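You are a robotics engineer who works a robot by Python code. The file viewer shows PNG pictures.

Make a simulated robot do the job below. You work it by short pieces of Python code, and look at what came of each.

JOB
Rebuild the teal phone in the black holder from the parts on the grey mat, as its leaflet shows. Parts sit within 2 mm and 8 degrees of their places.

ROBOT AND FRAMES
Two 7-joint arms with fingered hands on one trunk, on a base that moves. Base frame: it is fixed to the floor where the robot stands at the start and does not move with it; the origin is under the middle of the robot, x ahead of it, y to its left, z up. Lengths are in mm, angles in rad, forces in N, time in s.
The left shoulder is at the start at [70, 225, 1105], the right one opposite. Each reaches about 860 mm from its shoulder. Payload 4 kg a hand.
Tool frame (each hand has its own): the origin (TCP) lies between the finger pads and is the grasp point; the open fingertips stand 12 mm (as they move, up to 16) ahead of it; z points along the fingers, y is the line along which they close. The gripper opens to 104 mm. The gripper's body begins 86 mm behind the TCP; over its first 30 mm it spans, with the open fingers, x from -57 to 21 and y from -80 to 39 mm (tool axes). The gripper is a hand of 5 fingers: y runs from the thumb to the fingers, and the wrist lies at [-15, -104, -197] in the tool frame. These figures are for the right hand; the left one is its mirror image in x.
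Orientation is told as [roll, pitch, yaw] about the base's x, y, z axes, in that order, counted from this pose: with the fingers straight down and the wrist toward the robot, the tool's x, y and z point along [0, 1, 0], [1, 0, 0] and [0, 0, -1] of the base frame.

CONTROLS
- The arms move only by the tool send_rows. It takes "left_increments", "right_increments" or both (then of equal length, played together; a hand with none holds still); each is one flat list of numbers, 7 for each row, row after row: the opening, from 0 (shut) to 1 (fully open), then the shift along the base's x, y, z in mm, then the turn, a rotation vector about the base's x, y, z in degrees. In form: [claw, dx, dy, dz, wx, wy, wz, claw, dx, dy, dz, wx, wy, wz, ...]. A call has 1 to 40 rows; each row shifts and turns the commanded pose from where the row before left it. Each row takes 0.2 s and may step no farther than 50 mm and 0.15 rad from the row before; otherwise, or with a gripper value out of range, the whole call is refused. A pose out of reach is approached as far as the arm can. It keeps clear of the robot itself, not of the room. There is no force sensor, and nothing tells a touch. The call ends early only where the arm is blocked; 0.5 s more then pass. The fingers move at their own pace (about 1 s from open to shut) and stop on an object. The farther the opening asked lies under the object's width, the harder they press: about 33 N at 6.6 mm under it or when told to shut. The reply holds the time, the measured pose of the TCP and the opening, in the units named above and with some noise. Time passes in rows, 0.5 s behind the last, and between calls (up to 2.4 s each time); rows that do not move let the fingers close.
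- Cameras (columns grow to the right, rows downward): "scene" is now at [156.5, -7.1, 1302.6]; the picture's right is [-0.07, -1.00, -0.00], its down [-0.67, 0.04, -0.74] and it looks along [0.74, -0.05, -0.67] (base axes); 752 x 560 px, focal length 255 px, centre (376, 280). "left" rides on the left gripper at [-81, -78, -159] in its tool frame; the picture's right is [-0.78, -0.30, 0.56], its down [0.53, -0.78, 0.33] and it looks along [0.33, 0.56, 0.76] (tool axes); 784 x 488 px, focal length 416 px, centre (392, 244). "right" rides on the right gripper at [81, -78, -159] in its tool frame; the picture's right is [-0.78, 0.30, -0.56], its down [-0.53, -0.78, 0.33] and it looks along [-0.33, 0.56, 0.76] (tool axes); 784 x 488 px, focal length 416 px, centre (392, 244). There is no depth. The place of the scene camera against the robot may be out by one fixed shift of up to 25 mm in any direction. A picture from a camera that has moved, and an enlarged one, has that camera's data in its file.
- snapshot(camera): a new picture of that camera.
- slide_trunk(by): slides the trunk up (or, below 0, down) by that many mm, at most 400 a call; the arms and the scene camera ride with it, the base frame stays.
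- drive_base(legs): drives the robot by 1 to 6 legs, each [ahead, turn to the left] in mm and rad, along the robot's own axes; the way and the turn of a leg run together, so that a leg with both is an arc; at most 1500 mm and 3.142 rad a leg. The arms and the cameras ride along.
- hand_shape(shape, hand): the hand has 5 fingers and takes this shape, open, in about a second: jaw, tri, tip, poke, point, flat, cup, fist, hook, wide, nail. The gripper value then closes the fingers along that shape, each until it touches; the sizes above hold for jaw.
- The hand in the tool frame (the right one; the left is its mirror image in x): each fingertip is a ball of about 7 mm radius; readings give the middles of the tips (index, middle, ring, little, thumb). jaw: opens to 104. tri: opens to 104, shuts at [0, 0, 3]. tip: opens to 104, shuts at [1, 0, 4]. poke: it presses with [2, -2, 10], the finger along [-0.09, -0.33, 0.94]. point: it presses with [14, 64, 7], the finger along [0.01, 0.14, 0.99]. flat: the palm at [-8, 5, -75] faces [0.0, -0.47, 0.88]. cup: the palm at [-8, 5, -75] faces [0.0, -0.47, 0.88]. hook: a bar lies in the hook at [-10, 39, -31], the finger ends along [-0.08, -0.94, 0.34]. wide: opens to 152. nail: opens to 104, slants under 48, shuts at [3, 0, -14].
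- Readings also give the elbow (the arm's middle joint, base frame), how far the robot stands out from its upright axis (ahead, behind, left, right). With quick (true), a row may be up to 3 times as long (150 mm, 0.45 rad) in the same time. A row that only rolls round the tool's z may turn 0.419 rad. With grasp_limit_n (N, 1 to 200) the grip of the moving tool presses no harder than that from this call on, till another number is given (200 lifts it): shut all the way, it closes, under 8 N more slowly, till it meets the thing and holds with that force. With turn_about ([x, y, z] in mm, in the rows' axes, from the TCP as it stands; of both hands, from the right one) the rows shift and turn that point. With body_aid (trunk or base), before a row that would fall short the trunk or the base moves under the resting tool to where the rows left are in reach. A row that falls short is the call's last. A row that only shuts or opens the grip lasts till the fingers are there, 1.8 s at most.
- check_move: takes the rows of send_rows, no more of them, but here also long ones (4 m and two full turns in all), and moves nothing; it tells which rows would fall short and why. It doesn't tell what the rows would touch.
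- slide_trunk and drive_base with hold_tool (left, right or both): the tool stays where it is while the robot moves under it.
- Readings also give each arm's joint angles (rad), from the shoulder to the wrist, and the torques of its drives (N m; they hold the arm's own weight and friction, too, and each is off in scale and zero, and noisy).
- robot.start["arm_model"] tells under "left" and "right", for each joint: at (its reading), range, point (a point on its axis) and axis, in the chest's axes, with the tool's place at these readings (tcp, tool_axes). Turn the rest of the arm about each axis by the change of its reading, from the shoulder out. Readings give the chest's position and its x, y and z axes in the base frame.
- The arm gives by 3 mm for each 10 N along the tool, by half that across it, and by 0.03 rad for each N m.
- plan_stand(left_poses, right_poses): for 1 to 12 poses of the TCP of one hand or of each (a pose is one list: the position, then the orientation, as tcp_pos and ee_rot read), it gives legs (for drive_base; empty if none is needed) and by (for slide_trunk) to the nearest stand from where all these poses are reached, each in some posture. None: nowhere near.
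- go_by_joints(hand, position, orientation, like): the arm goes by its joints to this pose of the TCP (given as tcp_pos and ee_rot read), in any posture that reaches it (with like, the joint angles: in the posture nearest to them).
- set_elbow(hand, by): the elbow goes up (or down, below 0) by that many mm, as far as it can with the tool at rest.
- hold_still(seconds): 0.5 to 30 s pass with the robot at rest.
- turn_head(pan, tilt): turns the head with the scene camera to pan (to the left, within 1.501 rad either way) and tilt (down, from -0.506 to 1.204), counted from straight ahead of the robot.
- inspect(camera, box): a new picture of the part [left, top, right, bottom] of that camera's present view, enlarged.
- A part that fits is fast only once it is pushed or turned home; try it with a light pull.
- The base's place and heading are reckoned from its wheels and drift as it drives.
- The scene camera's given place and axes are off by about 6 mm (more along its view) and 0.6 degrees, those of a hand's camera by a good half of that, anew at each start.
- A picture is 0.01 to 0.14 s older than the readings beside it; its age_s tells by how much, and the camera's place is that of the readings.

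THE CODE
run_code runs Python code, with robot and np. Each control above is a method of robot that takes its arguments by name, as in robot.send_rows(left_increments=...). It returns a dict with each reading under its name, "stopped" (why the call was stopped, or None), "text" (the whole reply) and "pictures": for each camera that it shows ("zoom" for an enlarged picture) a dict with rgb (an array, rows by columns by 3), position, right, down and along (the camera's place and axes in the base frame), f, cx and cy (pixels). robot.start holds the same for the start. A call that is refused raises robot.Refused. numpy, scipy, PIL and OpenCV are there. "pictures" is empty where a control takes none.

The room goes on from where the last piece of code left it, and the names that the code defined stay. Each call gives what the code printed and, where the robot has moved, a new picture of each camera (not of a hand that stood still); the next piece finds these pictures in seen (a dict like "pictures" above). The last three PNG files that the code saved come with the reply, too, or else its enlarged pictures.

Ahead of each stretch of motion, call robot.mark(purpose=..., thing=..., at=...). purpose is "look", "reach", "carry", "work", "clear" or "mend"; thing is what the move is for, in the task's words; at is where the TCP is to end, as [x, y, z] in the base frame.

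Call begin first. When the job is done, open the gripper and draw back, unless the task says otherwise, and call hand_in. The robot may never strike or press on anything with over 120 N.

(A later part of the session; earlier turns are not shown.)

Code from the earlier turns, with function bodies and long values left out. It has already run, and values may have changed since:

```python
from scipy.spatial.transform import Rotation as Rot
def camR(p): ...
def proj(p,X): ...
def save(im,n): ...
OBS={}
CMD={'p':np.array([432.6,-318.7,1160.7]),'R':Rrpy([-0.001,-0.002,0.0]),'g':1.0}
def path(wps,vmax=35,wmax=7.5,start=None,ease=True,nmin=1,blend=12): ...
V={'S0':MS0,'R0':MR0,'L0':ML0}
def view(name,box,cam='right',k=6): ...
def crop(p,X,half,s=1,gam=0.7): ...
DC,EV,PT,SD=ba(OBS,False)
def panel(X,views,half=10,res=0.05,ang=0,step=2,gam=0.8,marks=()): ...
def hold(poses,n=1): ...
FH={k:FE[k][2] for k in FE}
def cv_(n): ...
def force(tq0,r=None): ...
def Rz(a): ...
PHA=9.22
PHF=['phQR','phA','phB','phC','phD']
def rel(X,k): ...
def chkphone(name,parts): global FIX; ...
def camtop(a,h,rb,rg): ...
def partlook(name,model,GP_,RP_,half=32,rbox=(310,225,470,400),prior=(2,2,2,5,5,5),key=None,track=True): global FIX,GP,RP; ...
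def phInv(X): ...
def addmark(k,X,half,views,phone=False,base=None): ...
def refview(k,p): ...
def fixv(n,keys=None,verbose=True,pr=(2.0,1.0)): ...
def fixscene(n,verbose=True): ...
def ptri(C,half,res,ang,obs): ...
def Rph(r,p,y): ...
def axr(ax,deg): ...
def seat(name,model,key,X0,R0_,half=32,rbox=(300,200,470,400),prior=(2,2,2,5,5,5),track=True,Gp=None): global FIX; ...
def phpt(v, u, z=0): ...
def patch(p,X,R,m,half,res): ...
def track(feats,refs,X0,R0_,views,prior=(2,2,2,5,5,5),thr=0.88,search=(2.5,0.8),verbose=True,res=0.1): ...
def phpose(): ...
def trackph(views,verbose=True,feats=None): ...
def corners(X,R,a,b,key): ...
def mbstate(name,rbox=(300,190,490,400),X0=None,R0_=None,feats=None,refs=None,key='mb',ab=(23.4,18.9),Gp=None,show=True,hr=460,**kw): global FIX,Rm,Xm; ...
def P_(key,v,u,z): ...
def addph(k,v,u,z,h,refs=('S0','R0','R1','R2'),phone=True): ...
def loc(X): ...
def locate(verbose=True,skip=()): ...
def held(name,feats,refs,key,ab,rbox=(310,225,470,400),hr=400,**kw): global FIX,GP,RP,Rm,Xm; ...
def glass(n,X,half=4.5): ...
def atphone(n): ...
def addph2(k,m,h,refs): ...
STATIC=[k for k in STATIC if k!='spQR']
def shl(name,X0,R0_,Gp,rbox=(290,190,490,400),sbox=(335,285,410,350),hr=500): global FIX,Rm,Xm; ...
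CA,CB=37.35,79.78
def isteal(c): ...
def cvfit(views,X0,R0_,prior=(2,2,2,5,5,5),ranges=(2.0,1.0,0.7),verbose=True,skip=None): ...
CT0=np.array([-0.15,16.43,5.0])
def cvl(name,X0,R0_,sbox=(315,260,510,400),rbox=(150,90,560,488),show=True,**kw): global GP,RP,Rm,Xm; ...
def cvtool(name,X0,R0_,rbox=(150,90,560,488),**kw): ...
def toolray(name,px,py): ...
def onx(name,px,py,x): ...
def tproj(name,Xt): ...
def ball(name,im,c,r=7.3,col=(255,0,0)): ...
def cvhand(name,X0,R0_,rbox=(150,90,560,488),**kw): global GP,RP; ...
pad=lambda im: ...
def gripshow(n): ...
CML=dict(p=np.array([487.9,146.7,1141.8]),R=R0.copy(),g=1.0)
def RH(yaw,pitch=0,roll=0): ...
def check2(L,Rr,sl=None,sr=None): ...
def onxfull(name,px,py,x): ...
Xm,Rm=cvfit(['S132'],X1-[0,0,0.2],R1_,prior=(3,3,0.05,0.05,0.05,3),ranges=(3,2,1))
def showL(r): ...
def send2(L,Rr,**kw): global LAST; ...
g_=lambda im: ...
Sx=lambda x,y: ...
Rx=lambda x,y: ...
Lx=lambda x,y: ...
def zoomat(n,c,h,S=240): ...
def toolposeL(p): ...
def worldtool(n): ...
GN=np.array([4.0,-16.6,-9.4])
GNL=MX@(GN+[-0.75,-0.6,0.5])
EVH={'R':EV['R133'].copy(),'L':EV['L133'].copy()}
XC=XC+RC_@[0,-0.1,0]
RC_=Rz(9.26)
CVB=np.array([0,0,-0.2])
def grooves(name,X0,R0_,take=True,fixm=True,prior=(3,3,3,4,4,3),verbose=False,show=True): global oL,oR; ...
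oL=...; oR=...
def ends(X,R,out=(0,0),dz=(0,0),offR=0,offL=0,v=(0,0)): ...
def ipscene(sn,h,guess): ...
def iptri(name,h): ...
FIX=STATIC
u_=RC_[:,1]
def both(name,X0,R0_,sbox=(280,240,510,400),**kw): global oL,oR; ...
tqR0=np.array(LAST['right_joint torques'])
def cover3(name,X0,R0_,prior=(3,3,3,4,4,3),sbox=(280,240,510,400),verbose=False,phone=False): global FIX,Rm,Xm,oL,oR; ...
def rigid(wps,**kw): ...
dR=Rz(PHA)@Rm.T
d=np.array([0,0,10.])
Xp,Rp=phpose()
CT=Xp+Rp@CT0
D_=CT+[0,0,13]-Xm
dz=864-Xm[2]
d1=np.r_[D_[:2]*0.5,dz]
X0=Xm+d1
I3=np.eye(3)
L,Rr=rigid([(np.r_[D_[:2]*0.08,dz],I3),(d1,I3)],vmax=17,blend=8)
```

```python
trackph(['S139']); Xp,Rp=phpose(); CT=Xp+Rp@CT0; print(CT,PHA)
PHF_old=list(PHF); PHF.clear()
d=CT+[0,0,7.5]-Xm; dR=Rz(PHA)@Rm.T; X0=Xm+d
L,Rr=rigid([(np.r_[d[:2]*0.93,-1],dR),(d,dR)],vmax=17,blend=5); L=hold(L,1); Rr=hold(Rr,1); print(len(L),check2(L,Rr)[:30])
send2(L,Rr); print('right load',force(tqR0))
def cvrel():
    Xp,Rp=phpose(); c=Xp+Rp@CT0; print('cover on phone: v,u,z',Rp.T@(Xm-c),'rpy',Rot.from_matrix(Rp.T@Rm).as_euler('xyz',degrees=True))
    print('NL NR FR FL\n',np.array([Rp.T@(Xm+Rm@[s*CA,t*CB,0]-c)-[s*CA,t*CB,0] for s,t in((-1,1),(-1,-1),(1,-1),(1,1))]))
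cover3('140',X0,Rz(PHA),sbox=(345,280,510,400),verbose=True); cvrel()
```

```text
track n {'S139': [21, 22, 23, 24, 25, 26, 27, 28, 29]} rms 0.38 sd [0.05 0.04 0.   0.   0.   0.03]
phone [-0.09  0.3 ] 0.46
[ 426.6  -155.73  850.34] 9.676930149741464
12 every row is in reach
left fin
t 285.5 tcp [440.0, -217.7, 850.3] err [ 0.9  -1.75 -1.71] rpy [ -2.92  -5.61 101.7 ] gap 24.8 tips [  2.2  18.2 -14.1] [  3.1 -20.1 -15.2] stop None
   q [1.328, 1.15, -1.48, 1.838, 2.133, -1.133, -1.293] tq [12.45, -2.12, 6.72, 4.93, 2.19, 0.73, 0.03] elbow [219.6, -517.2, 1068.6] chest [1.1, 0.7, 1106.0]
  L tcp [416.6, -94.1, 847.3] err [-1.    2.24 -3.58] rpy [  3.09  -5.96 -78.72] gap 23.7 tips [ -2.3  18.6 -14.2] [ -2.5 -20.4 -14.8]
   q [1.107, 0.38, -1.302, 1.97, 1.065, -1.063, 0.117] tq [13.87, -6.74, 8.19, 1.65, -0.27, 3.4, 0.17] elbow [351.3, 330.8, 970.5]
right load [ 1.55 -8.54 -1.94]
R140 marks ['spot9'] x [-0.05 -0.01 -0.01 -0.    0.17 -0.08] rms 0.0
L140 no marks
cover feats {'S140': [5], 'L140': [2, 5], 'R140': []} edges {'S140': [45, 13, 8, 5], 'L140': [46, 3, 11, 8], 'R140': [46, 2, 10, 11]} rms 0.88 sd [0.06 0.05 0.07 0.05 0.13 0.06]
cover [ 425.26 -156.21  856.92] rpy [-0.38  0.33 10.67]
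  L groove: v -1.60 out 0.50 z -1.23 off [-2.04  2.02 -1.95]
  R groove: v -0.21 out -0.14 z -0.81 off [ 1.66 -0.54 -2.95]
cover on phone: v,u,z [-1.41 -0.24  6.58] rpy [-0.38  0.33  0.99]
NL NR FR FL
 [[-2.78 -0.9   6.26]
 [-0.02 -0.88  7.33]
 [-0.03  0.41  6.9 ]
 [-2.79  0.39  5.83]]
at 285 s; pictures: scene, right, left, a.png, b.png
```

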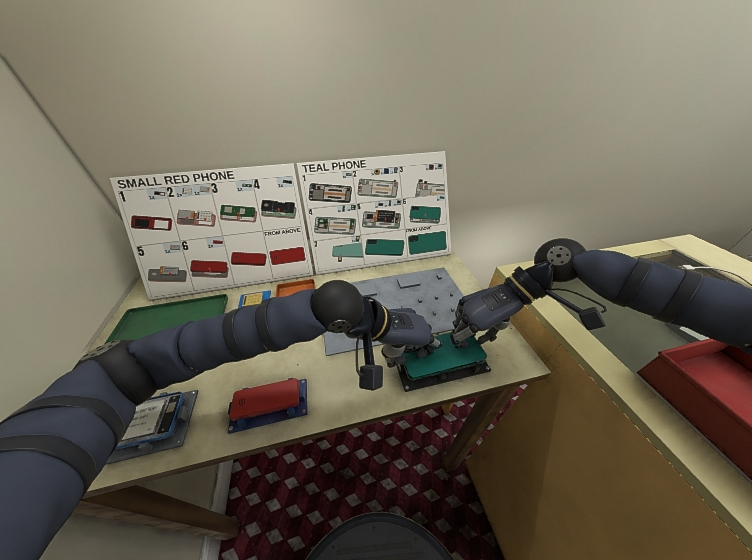

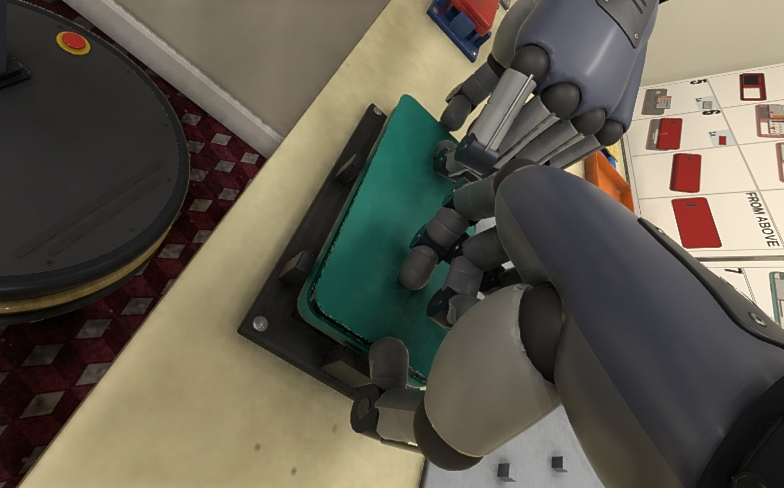

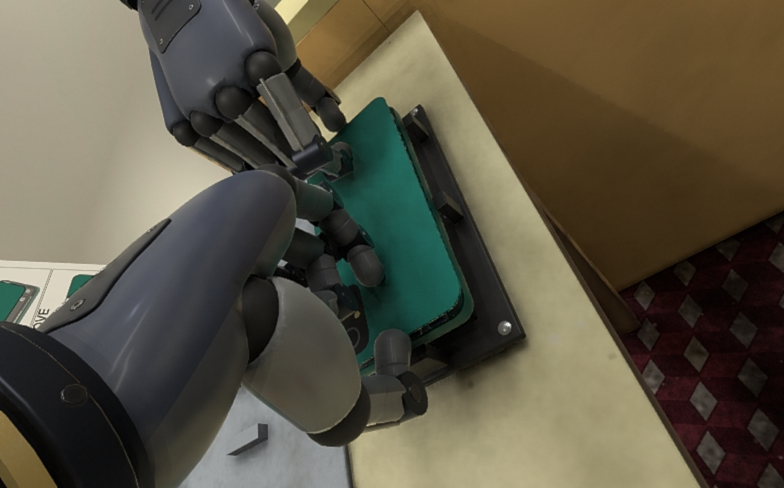

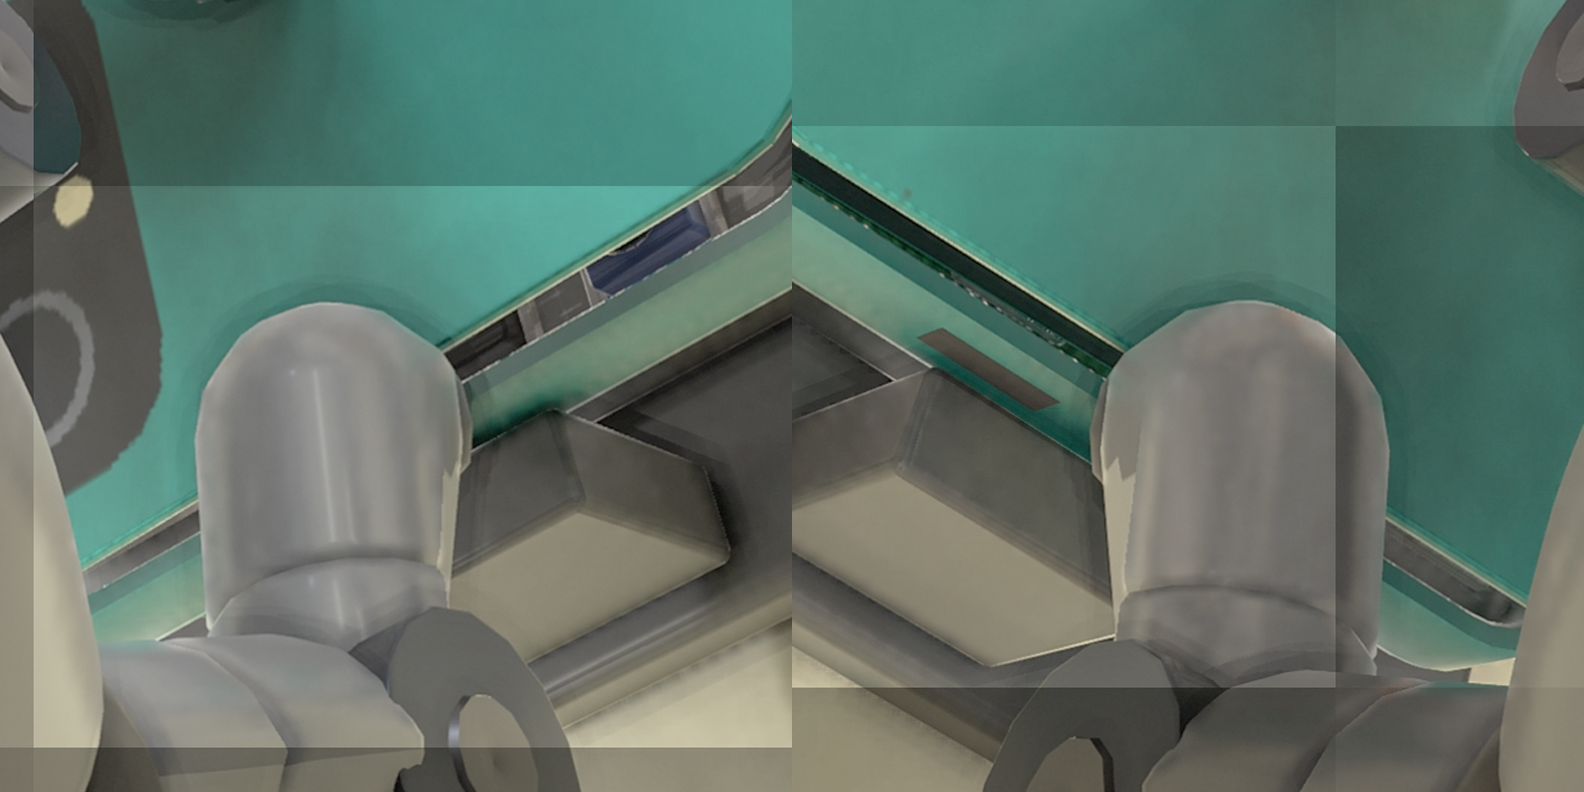

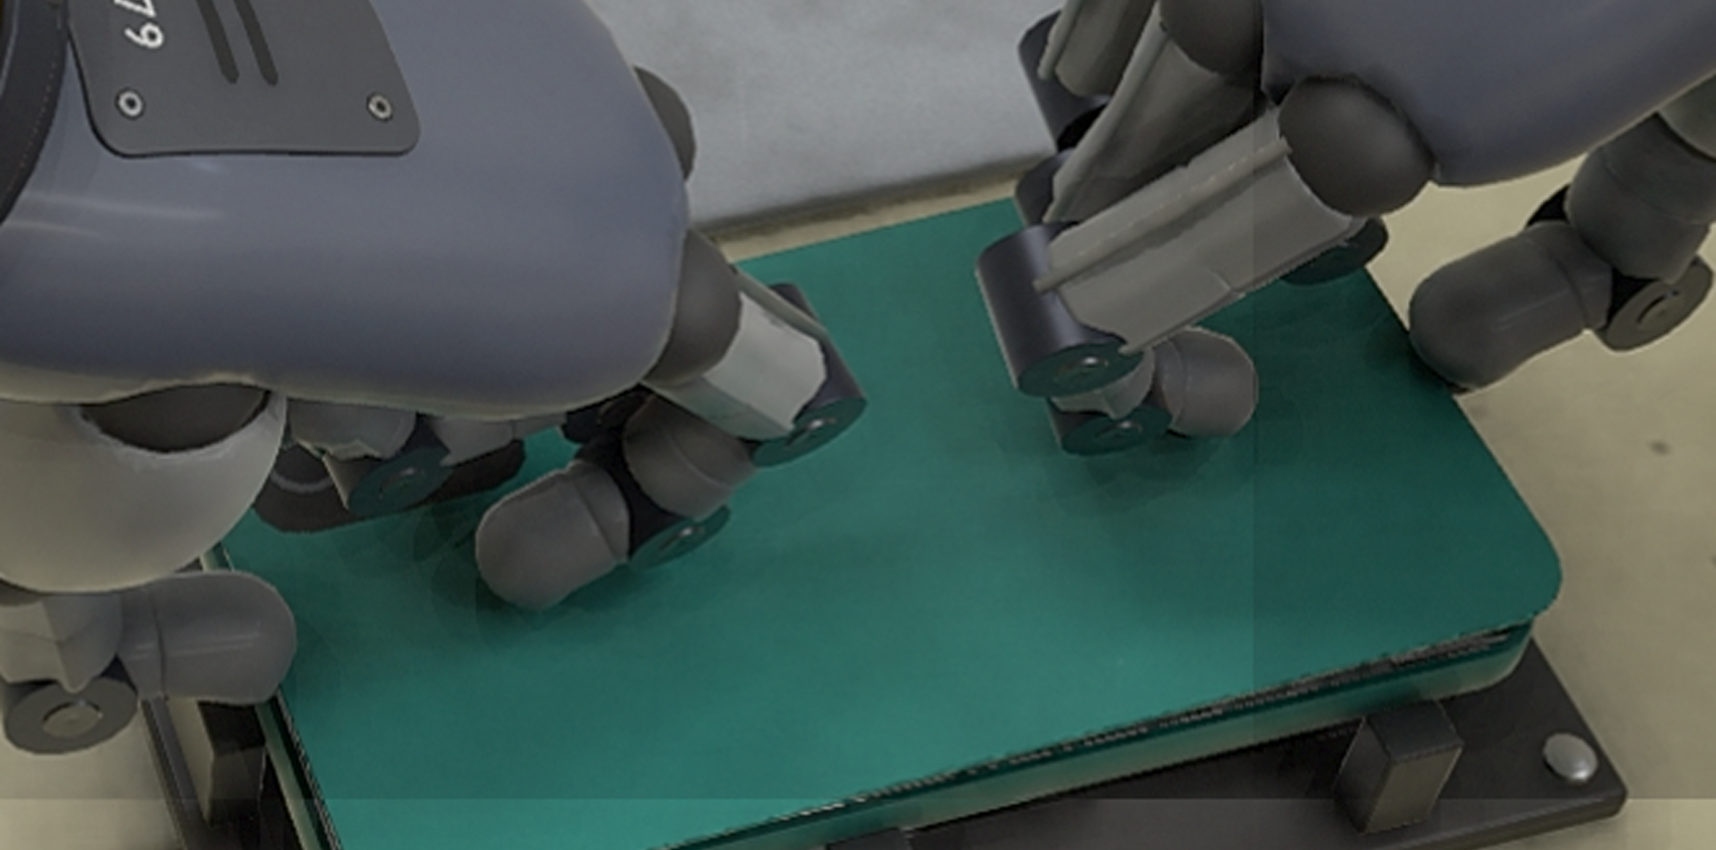

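```python
A0=9.22
pts={'post1':(PT['post1'],(6,7)),'post2':(PT['post2'],(6,7)),'scrNL':(PT['scrNL'],(6,7)),'scrNR':(PT['scrNR'],(6,7))}
rows=[panel(X,['S117','S140','R2','R140','L140'],h,0.045,A0,step=2,gam=0.5) for k,(X,h) in pts.items()]
save(np.vstack(rows),'a.png'); print({k:FH[k] for k in pts})
e1=phpt(0,100,0.33); e2=phpt(0,-67,0.33)
save(np.hstack([panel(e1,['S117','L139','L140'],(14,6),0.05,A0,step=2,gam=0.5),panel(e2,['S117','R103','R105','R140'],(14,6),0.05,A0,step=2,gam=0.5)]),'b.png')
```

```text
{'post1': 3.5, 'post2': 3.5, 'scrNL': 4.5, 'scrNR': 4.2}
at 285 s; pictures: a.png, b.png
```

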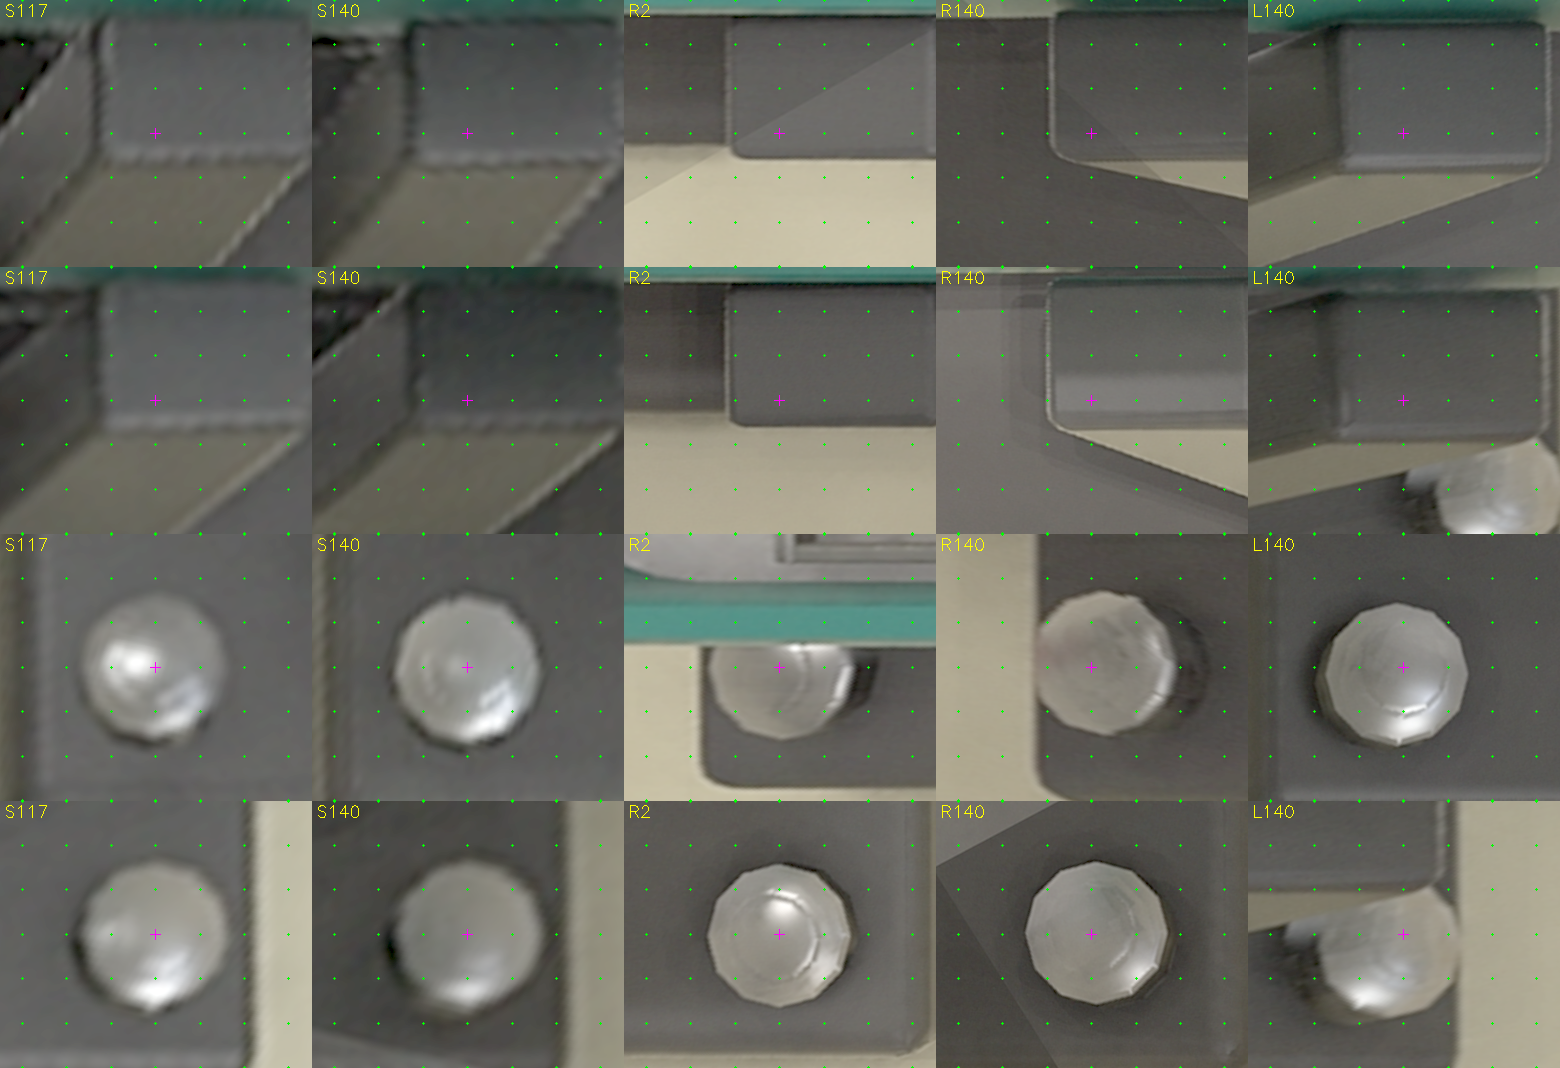

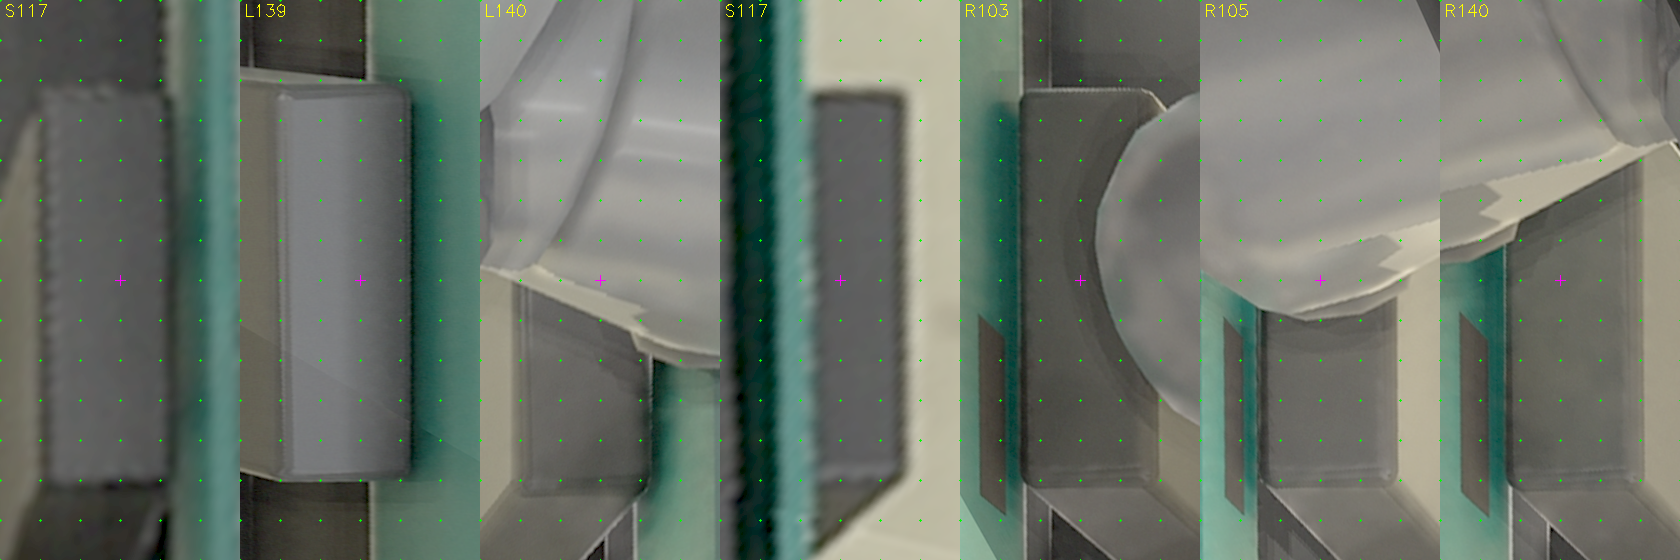

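```python
save(V['L140']['rgb'][::3,::3] if V['L140']['rgb'].shape[0]>1500 else V['L140']['rgb'],'a.png')
save(V['R140']['rgb'][::3,::3] if V['R140']['rgb'].shape[0]>1500 else V['R140']['rgb'],'b.png')
print(V['L140']['rgb'].shape)
print(EV['L140'],EV['R140'],EVH)
```

```text
(2928, 3240, 3)
[ 0.    0.    0.    1.11 -0.8  -0.2 ] [-0.   -0.   -0.   -0.    0.17 -0.08] {'R': array([-0.  , -0.  , -0.  , -0.  ,  0.17, -0.08]), 'L': array([ 0.  ,  0.  ,  0.  ,  1.11, -0.8 , -0.2 ])}
at 285 s; pictures: a.png, b.png
```

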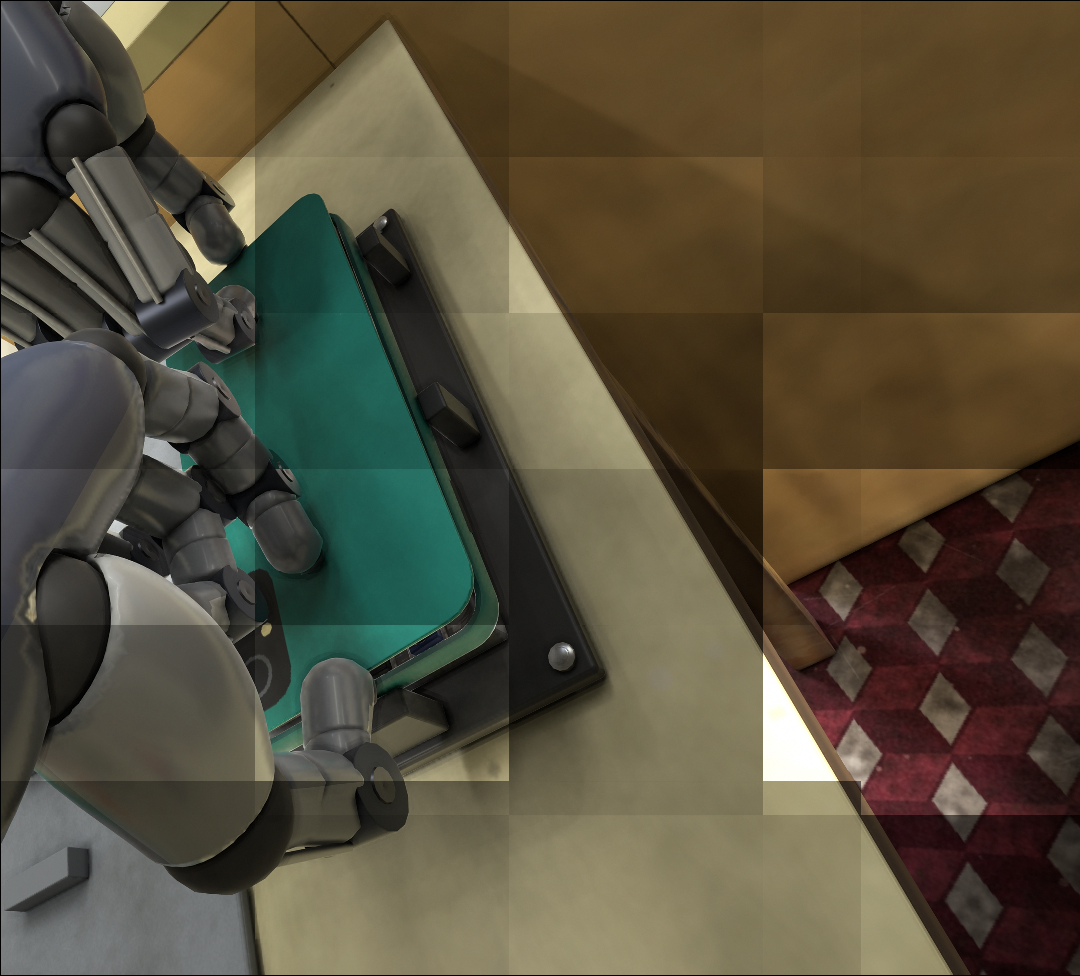

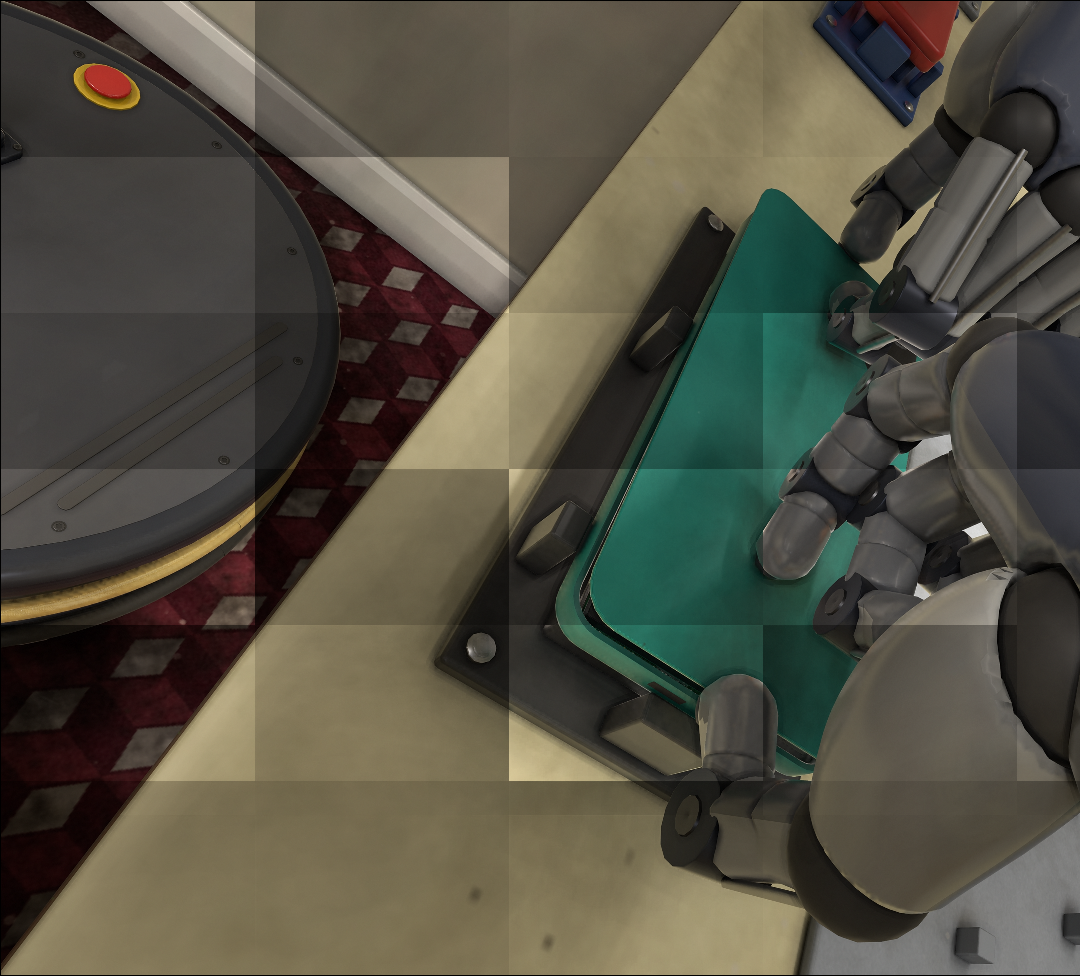

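```python
Xp,Rp=phpose()
for k in ['scrNL','scrNR','post1','post2']:
    print(k,PT[k],loc(PT[k]),list(OBS[k])[:12],FH[k])
ims=[panel(PT[k],['L140','R140','S140'],8,0.04,PHA) for k in['scrNL','scrNR']]
save(np.vstack(ims),'a.png')
ims=[panel(PT[k],['L140','R140','S140'],10,0.05,PHA) for k in['post1','post2']]
save(np.vstack(ims),'b.png')
```

```text
scrNL [371.89 -79.28 829.04] [-42.07 100.97 -16.3 ] ['R1', 'R51', 'S0'] 4.5
scrNR [ 398.89 -245.77  829.04] [-42.1 -67.7 -16.3] ['S0', 'R0', 'R1', 'R2'] 4.2
post1 [ 381.09 -146.71  845.67] [-43.8   32.93   0.33] ['S0', 'R1', 'R2'] 3.5
post2 [ 392.61 -217.67  845.67] [-43.8  -38.95   0.33] ['S0', 'R0', 'R1', 'R2'] 3.5
at 285 s; pictures: a.png, b.png
```

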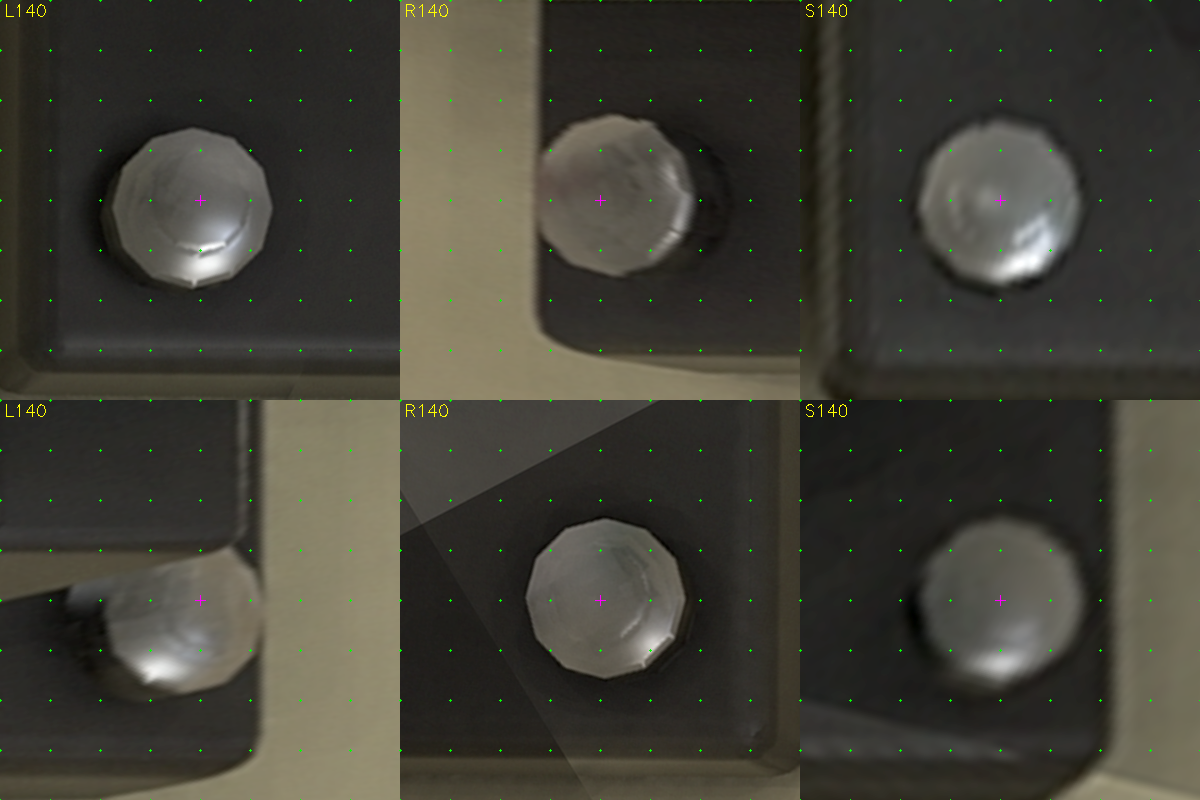

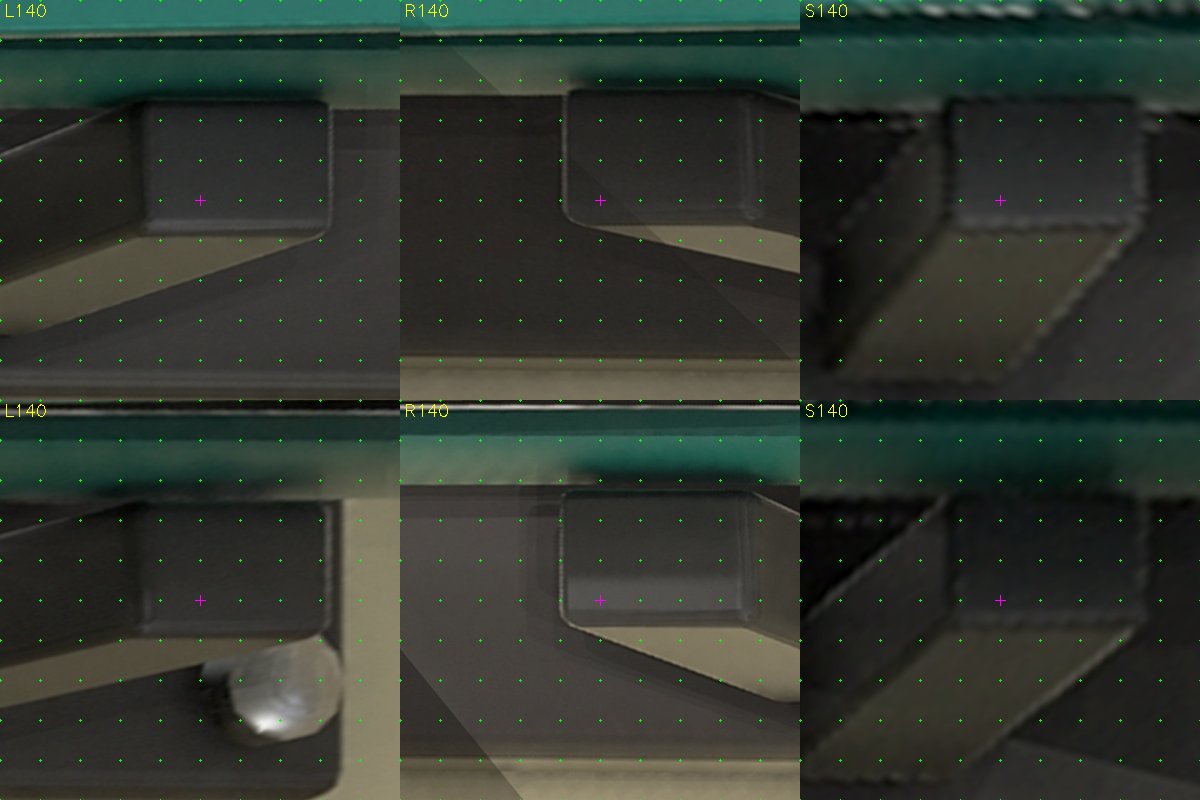

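```python
for n,d in(('L140',[0.4,-0.35,0]),('R140',[-0.12,0.28,0])):
    p=cv_(n); e=EV[n].copy(); e[3:]+=camR(p).T@(Rp@np.array(d)); EV[n]=e; EVH[n[0]]=e.copy()
for k in ['scrNL','scrNR','post1','post2']:
    for n in('L140','R140'):
        if n=='L140' and k=='scrNR': continue
        OBS[k][n]=proj(cv_(n),PT[k])[0]
# the plate's near corners as further marks
ims=[]
for k,X in(('plNL',phpt(-48.0,106.3,-17)),('plNR',phpt(-48.0,-73.0,-17))):
    ims.append(panel(X,['L140','R140','S140'],8,0.04,PHA))
save(np.vstack(ims),'a.png')
X,R=cvfit(['S140','L140','R140'],Xm+CVB,Rm,prior=(3,3,3,4,4,3),ranges=(1.5,1,0.7)); Xm,Rm=X-CVB,R; cvrel()
```

```text
cover feats {'S140': [5], 'L140': [2, 5], 'R140': []} edges {'S140': [45, 13, 8, 5], 'L140': [46, 2, 11, 8], 'R140': [46, 2, 9, 11]} rms 0.58 sd [0.04 0.06 0.07 0.05 0.12 0.04]
cover on phone: v,u,z [-1.4  -0.31  6.9 ] rpy [-0.35  0.33  0.91]
NL NR FR FL
 [[-2.66 -0.91  6.62]
 [-0.14 -0.89  7.61]
 [-0.15  0.29  7.18]
 [-2.67  0.27  6.19]]
at 285 s; pictures: a.png
```

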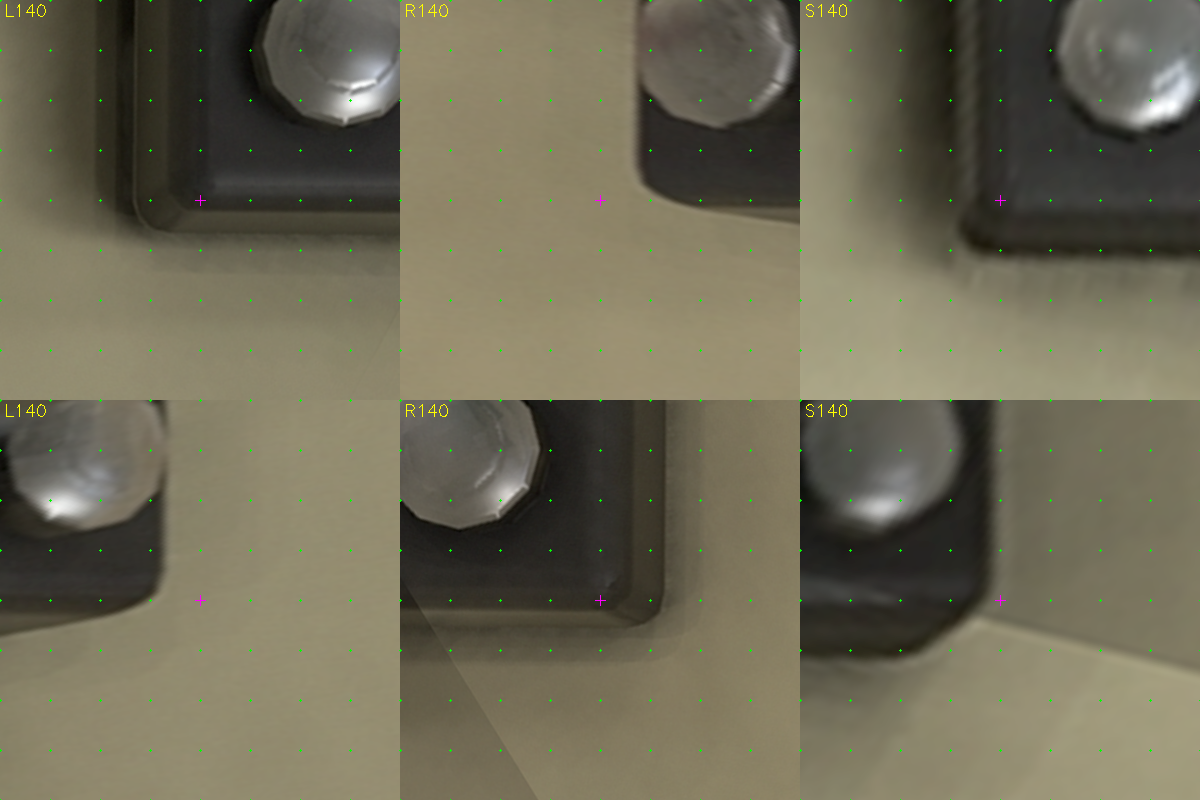

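```python
Xp,Rp=phpose()
dR=Rp@Rm.T; d=(CT+[0,0,2.3])-Xm
print(d,np.degrees(Rot.from_matrix(dR).as_rotvec()))
L,Rr=rigid([(d,dR)],vmax=1.6,blend=1)
print(len(L))
robot.mark(purpose="carry",thing="back cover onto the phone",at=[float(x) for x in Rr[-1][0]])
send2(L,Rr)
cover3('141',Xm+d,dR@Rm,sbox=(345,280,510,400),verbose=True); cvrel()
```

```text
[ 1.33  0.54 -4.6 ] [ 0.41 -0.26 -0.91]
4
t 286.7 tcp [440.9, -218.5, 845.2] err [ 1.37 -2.92 -1.85] rpy [ -3.21  -5.84 100.5 ] gap 24.8 tips [  2.2  18.2 -14.1] [  2.4 -20.1 -13.1] stop None
   q [1.312, 1.157, -1.482, 1.841, 2.128, -1.107, -1.292] tq [11.91, -1.73, 6.73, 4.94, 2.17, 0.79, 0.01] elbow [215.2, -517.4, 1070.7] chest [1.0, 0.7, 1106.0]
  L tcp [419.4, -93.6, 845.4] err [-0.52  2.05 -1.28] rpy [  3.44  -5.84 -79.64] gap 23.7 tips [ -2.3  18.6 -14.2] [ -2.5 -20.4 -14.8]
   q [1.108, 0.379, -1.309, 1.955, 1.072, -1.056, 0.086] tq [13.79, -6.34, 7.84, 1.47, -0.33, 3.53, 0.16] elbow [352.1, 329.1, 971.4]
R141 marks ['scrNL', 'post1', 'scrNR'] x [-0.12  0.79  0.96  0.96 -0.54  0.64] rms 0.04
L141 marks ['scrNL', 'post1', 'post2'] x [ 1.24  0.51  0.7   1.24 -0.06 -0.78] rms 0.1
cover feats {'S141': [5], 'L141': [2, 5], 'R141': []} edges {'S141': [44, 13, 8, 6], 'L141': [46, 1, 10, 9], 'R141': [46, 2, 9, 11]} rms 0.54 sd [0.04 0.05 0.06 0.05 0.12 0.04]
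cover [ 427.2  -156.77  852.47] rpy [ 0.57 -0.29  9.35]
  L groove: v -1.81 out 0.52 z -1.31 off [-0.91  0.92 -1.18]
  R groove: v -0.44 out -1.24 z -0.54 off [ 1.2  -0.59 -3.5 ]
cover on phone: v,u,z [ 0.42 -1.13  2.13] rpy [ 0.57 -0.29 -0.33]
NL NR FR FL
 [[ 0.88 -0.92  2.74]
 [-0.04 -0.91  1.15]
 [-0.04 -1.34  1.53]
 [ 0.87 -1.35  3.11]]
at 287 s; pictures: scene, right, left, a.png, b.png
```

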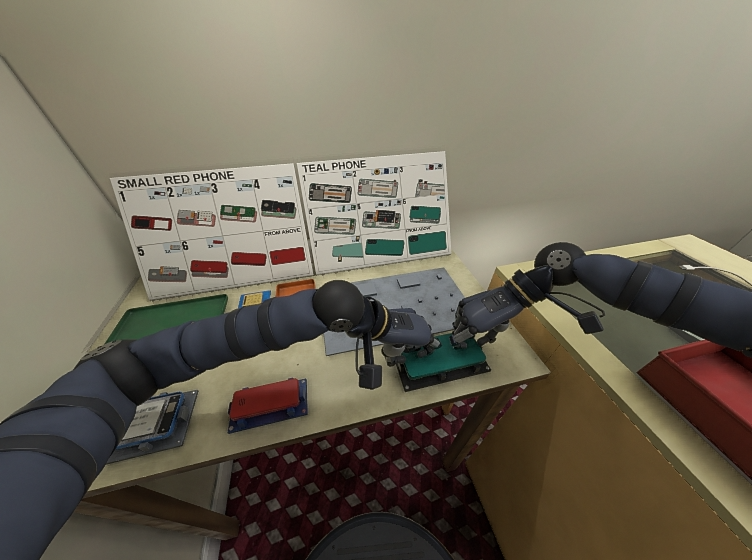

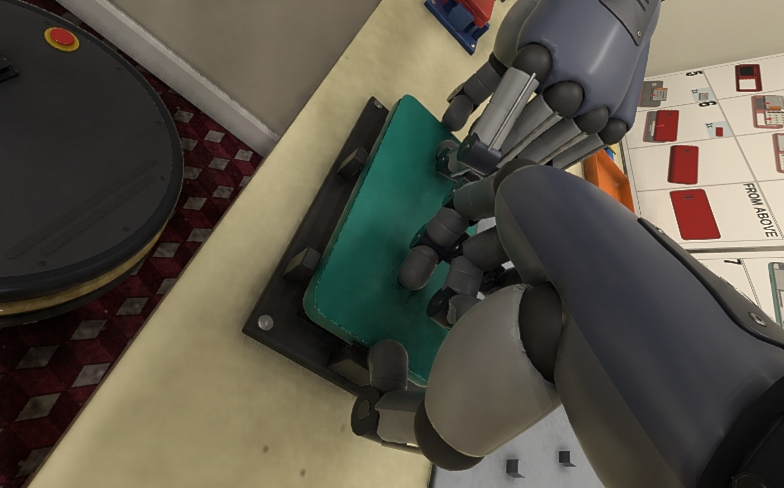

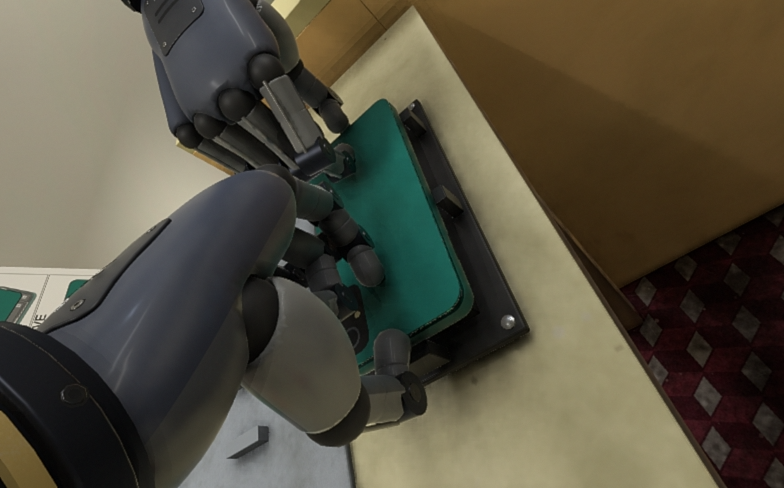

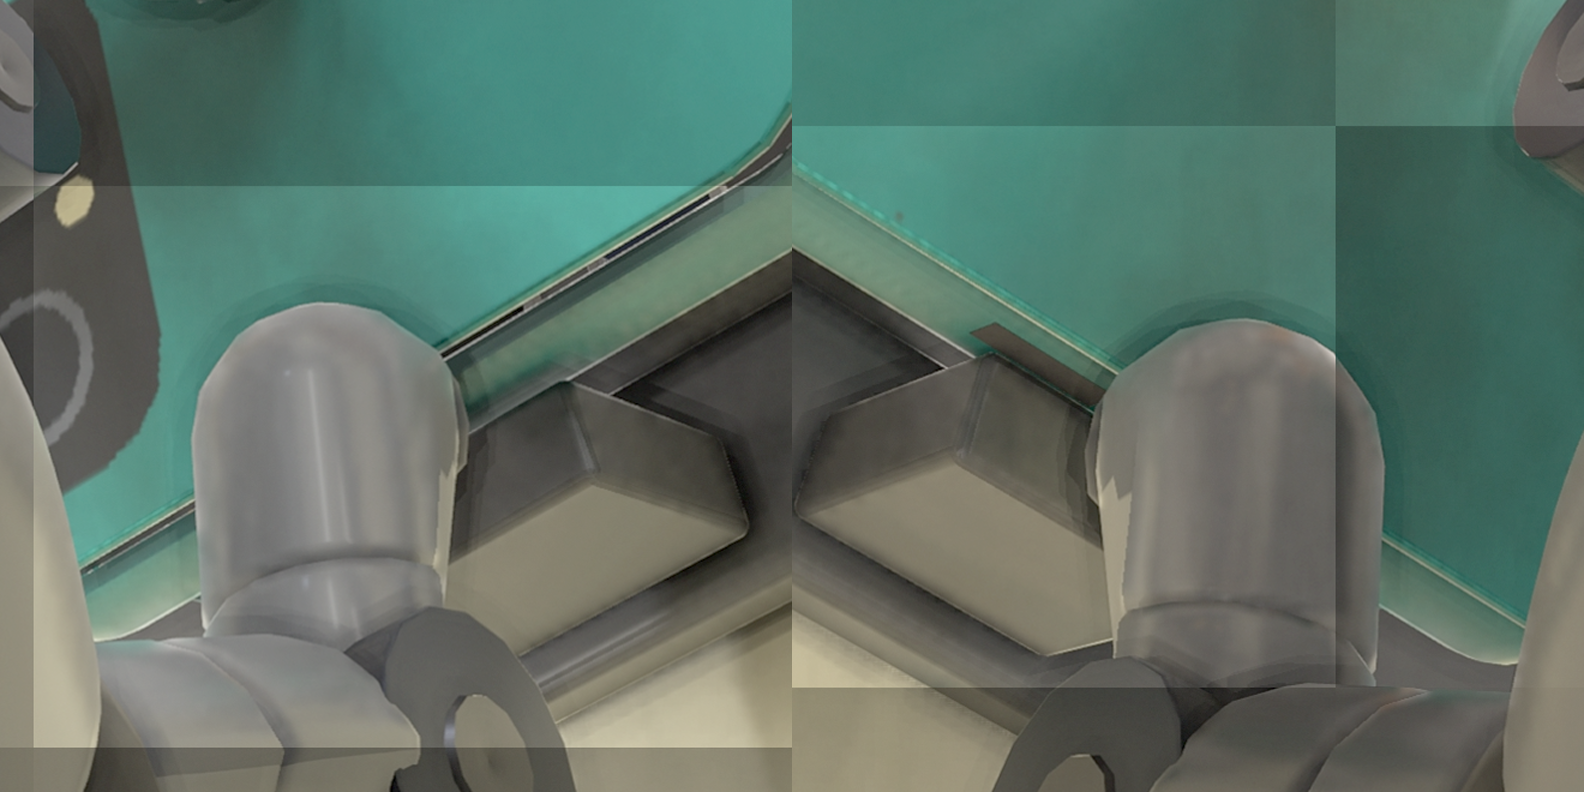

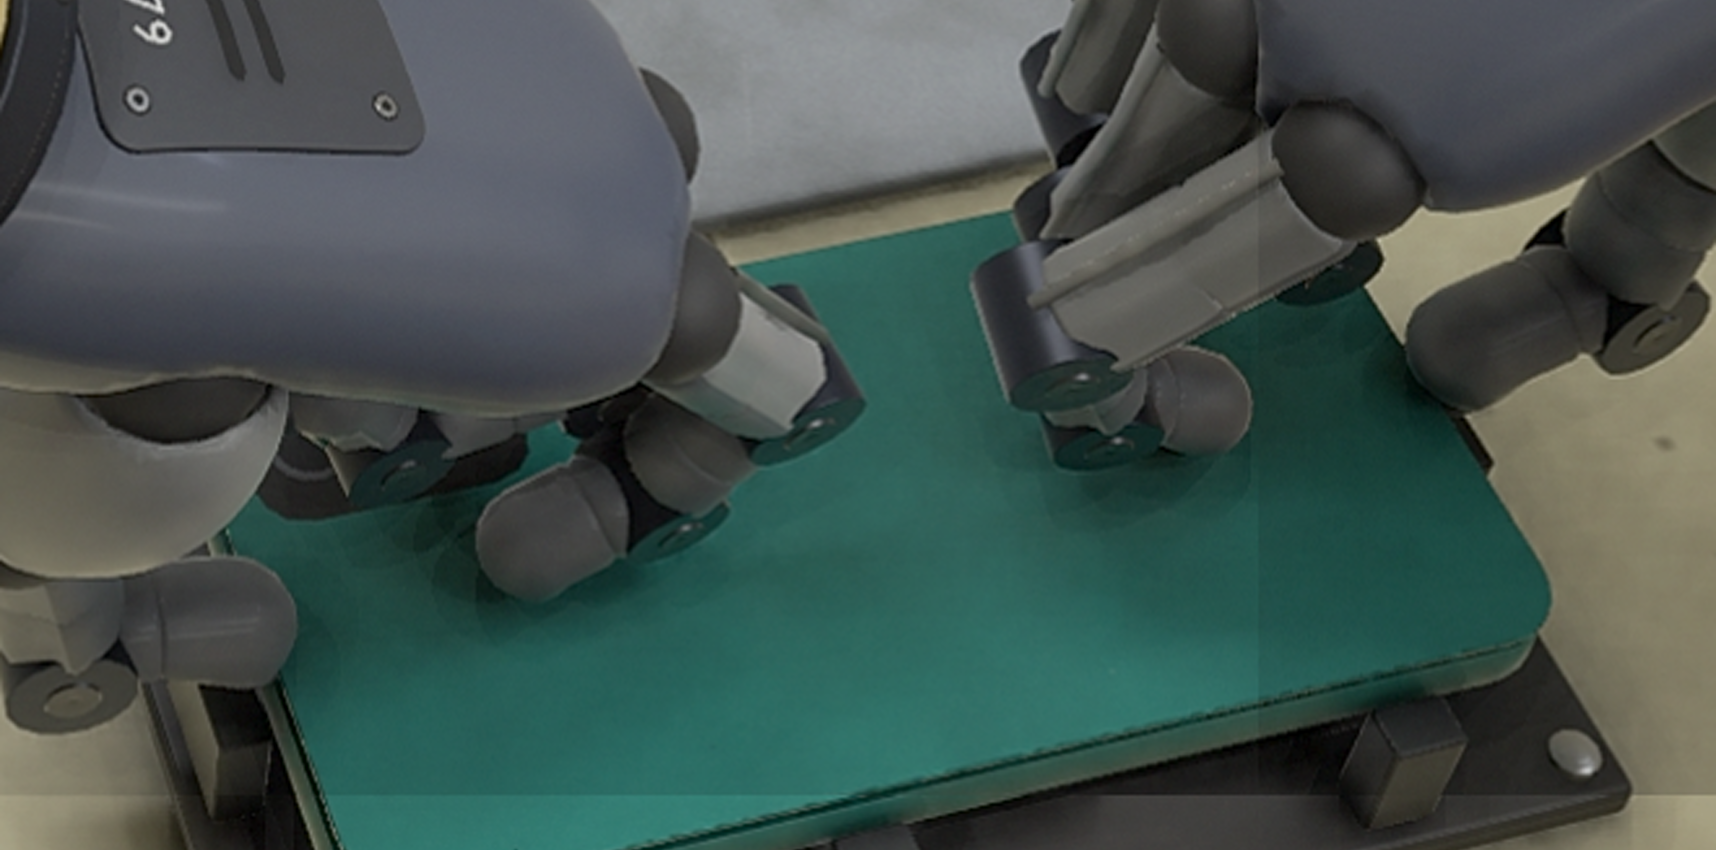

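```python
Xp,Rp=phpose()
dL=Rp@np.array([-0.7,2.0,-1.3])
L=[(CML['p']+dL*t,CML['R'],CML['g']) for t in(0.3,0.7,1.0)]
Rr=[(CMD['p']+Rp@np.array([0,0.2,0.2])*t,CMD['R'],CMD['g']) for t in(0.3,0.7,1.0)]
robot.mark(purpose="carry",thing="back cover onto the phone",at=[float(x) for x in L[-1][0]])
send2(L,Rr)
cover3('142',CT+[0,0,1.4],Rp,sbox=(345,280,510,400),verbose=True); cvrel()
```

```text
t 287.7 tcp [440.7, -218.1, 845.2] err [ 1.21 -2.71 -2.05] rpy [ -3.09  -5.84 100.5 ] gap 24.8 tips [  2.2  18.2 -14.1] [  2.1 -21.4 -14.7] stop None
   q [1.312, 1.155, -1.482, 1.843, 2.128, -1.107, -1.29] tq [12.64, -1.28, 7.0, 4.84, 1.96, 0.6, 0.05] elbow [215.2, -517.4, 1070.7] chest [1.1, 0.6, 1106.0]
  L tcp [419.1, -92.6, 844.7] err [ 0.2   1.19 -0.68] rpy [  3.5   -5.79 -79.76] gap 23.5 tips [ -2.3  18.6 -14.2] [ -2.9 -20.2 -14.5]
   q [1.105, 0.382, -1.309, 1.958, 1.07, -1.052, 0.086] tq [13.7, -4.86, 7.67, 1.89, -0.24, 3.01, 0.13] elbow [352.8, 331.4, 970.4]
R142 marks ['scrNL', 'post1', 'scrNR'] x [-0.01  0.79  0.97  0.86 -0.55  0.73] rms 0.05
L142 marks ['scrNL', 'post1', 'post2'] x [ 5.29 -1.93 -1.37  2.27  0.26 -0.89] rms 0.54
cover feats {'S142': [5], 'L142': [2, 5], 'R142': []} edges {'S142': [45, 13, 8, 5], 'L142': [46, 2, 10, 9], 'R142': [46, 2, 11, 10]} rms 0.56 sd [0.04 0.05 0.06 0.05 0.11 0.04]
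cover [ 426.43 -156.24  852.15] rpy [0.04 0.13 9.54]
  L groove: v -1.21 out 0.61 z -1.50 off [-0.31 -0.27 -1.21]
  R groove: v -0.14 out -1.13 z -0.94 off [ 1.05 -0.37 -3.73]
cover on phone: v,u,z [-0.25 -0.48  1.81] rpy [ 0.04  0.13 -0.14]
NL NR FR FL
 [[-0.06 -0.39  1.95]
 [-0.44 -0.39  1.84]
 [-0.44 -0.57  1.67]
 [-0.06 -0.57  1.78]]
at 288 s; pictures: scene, a.png, b.png
```

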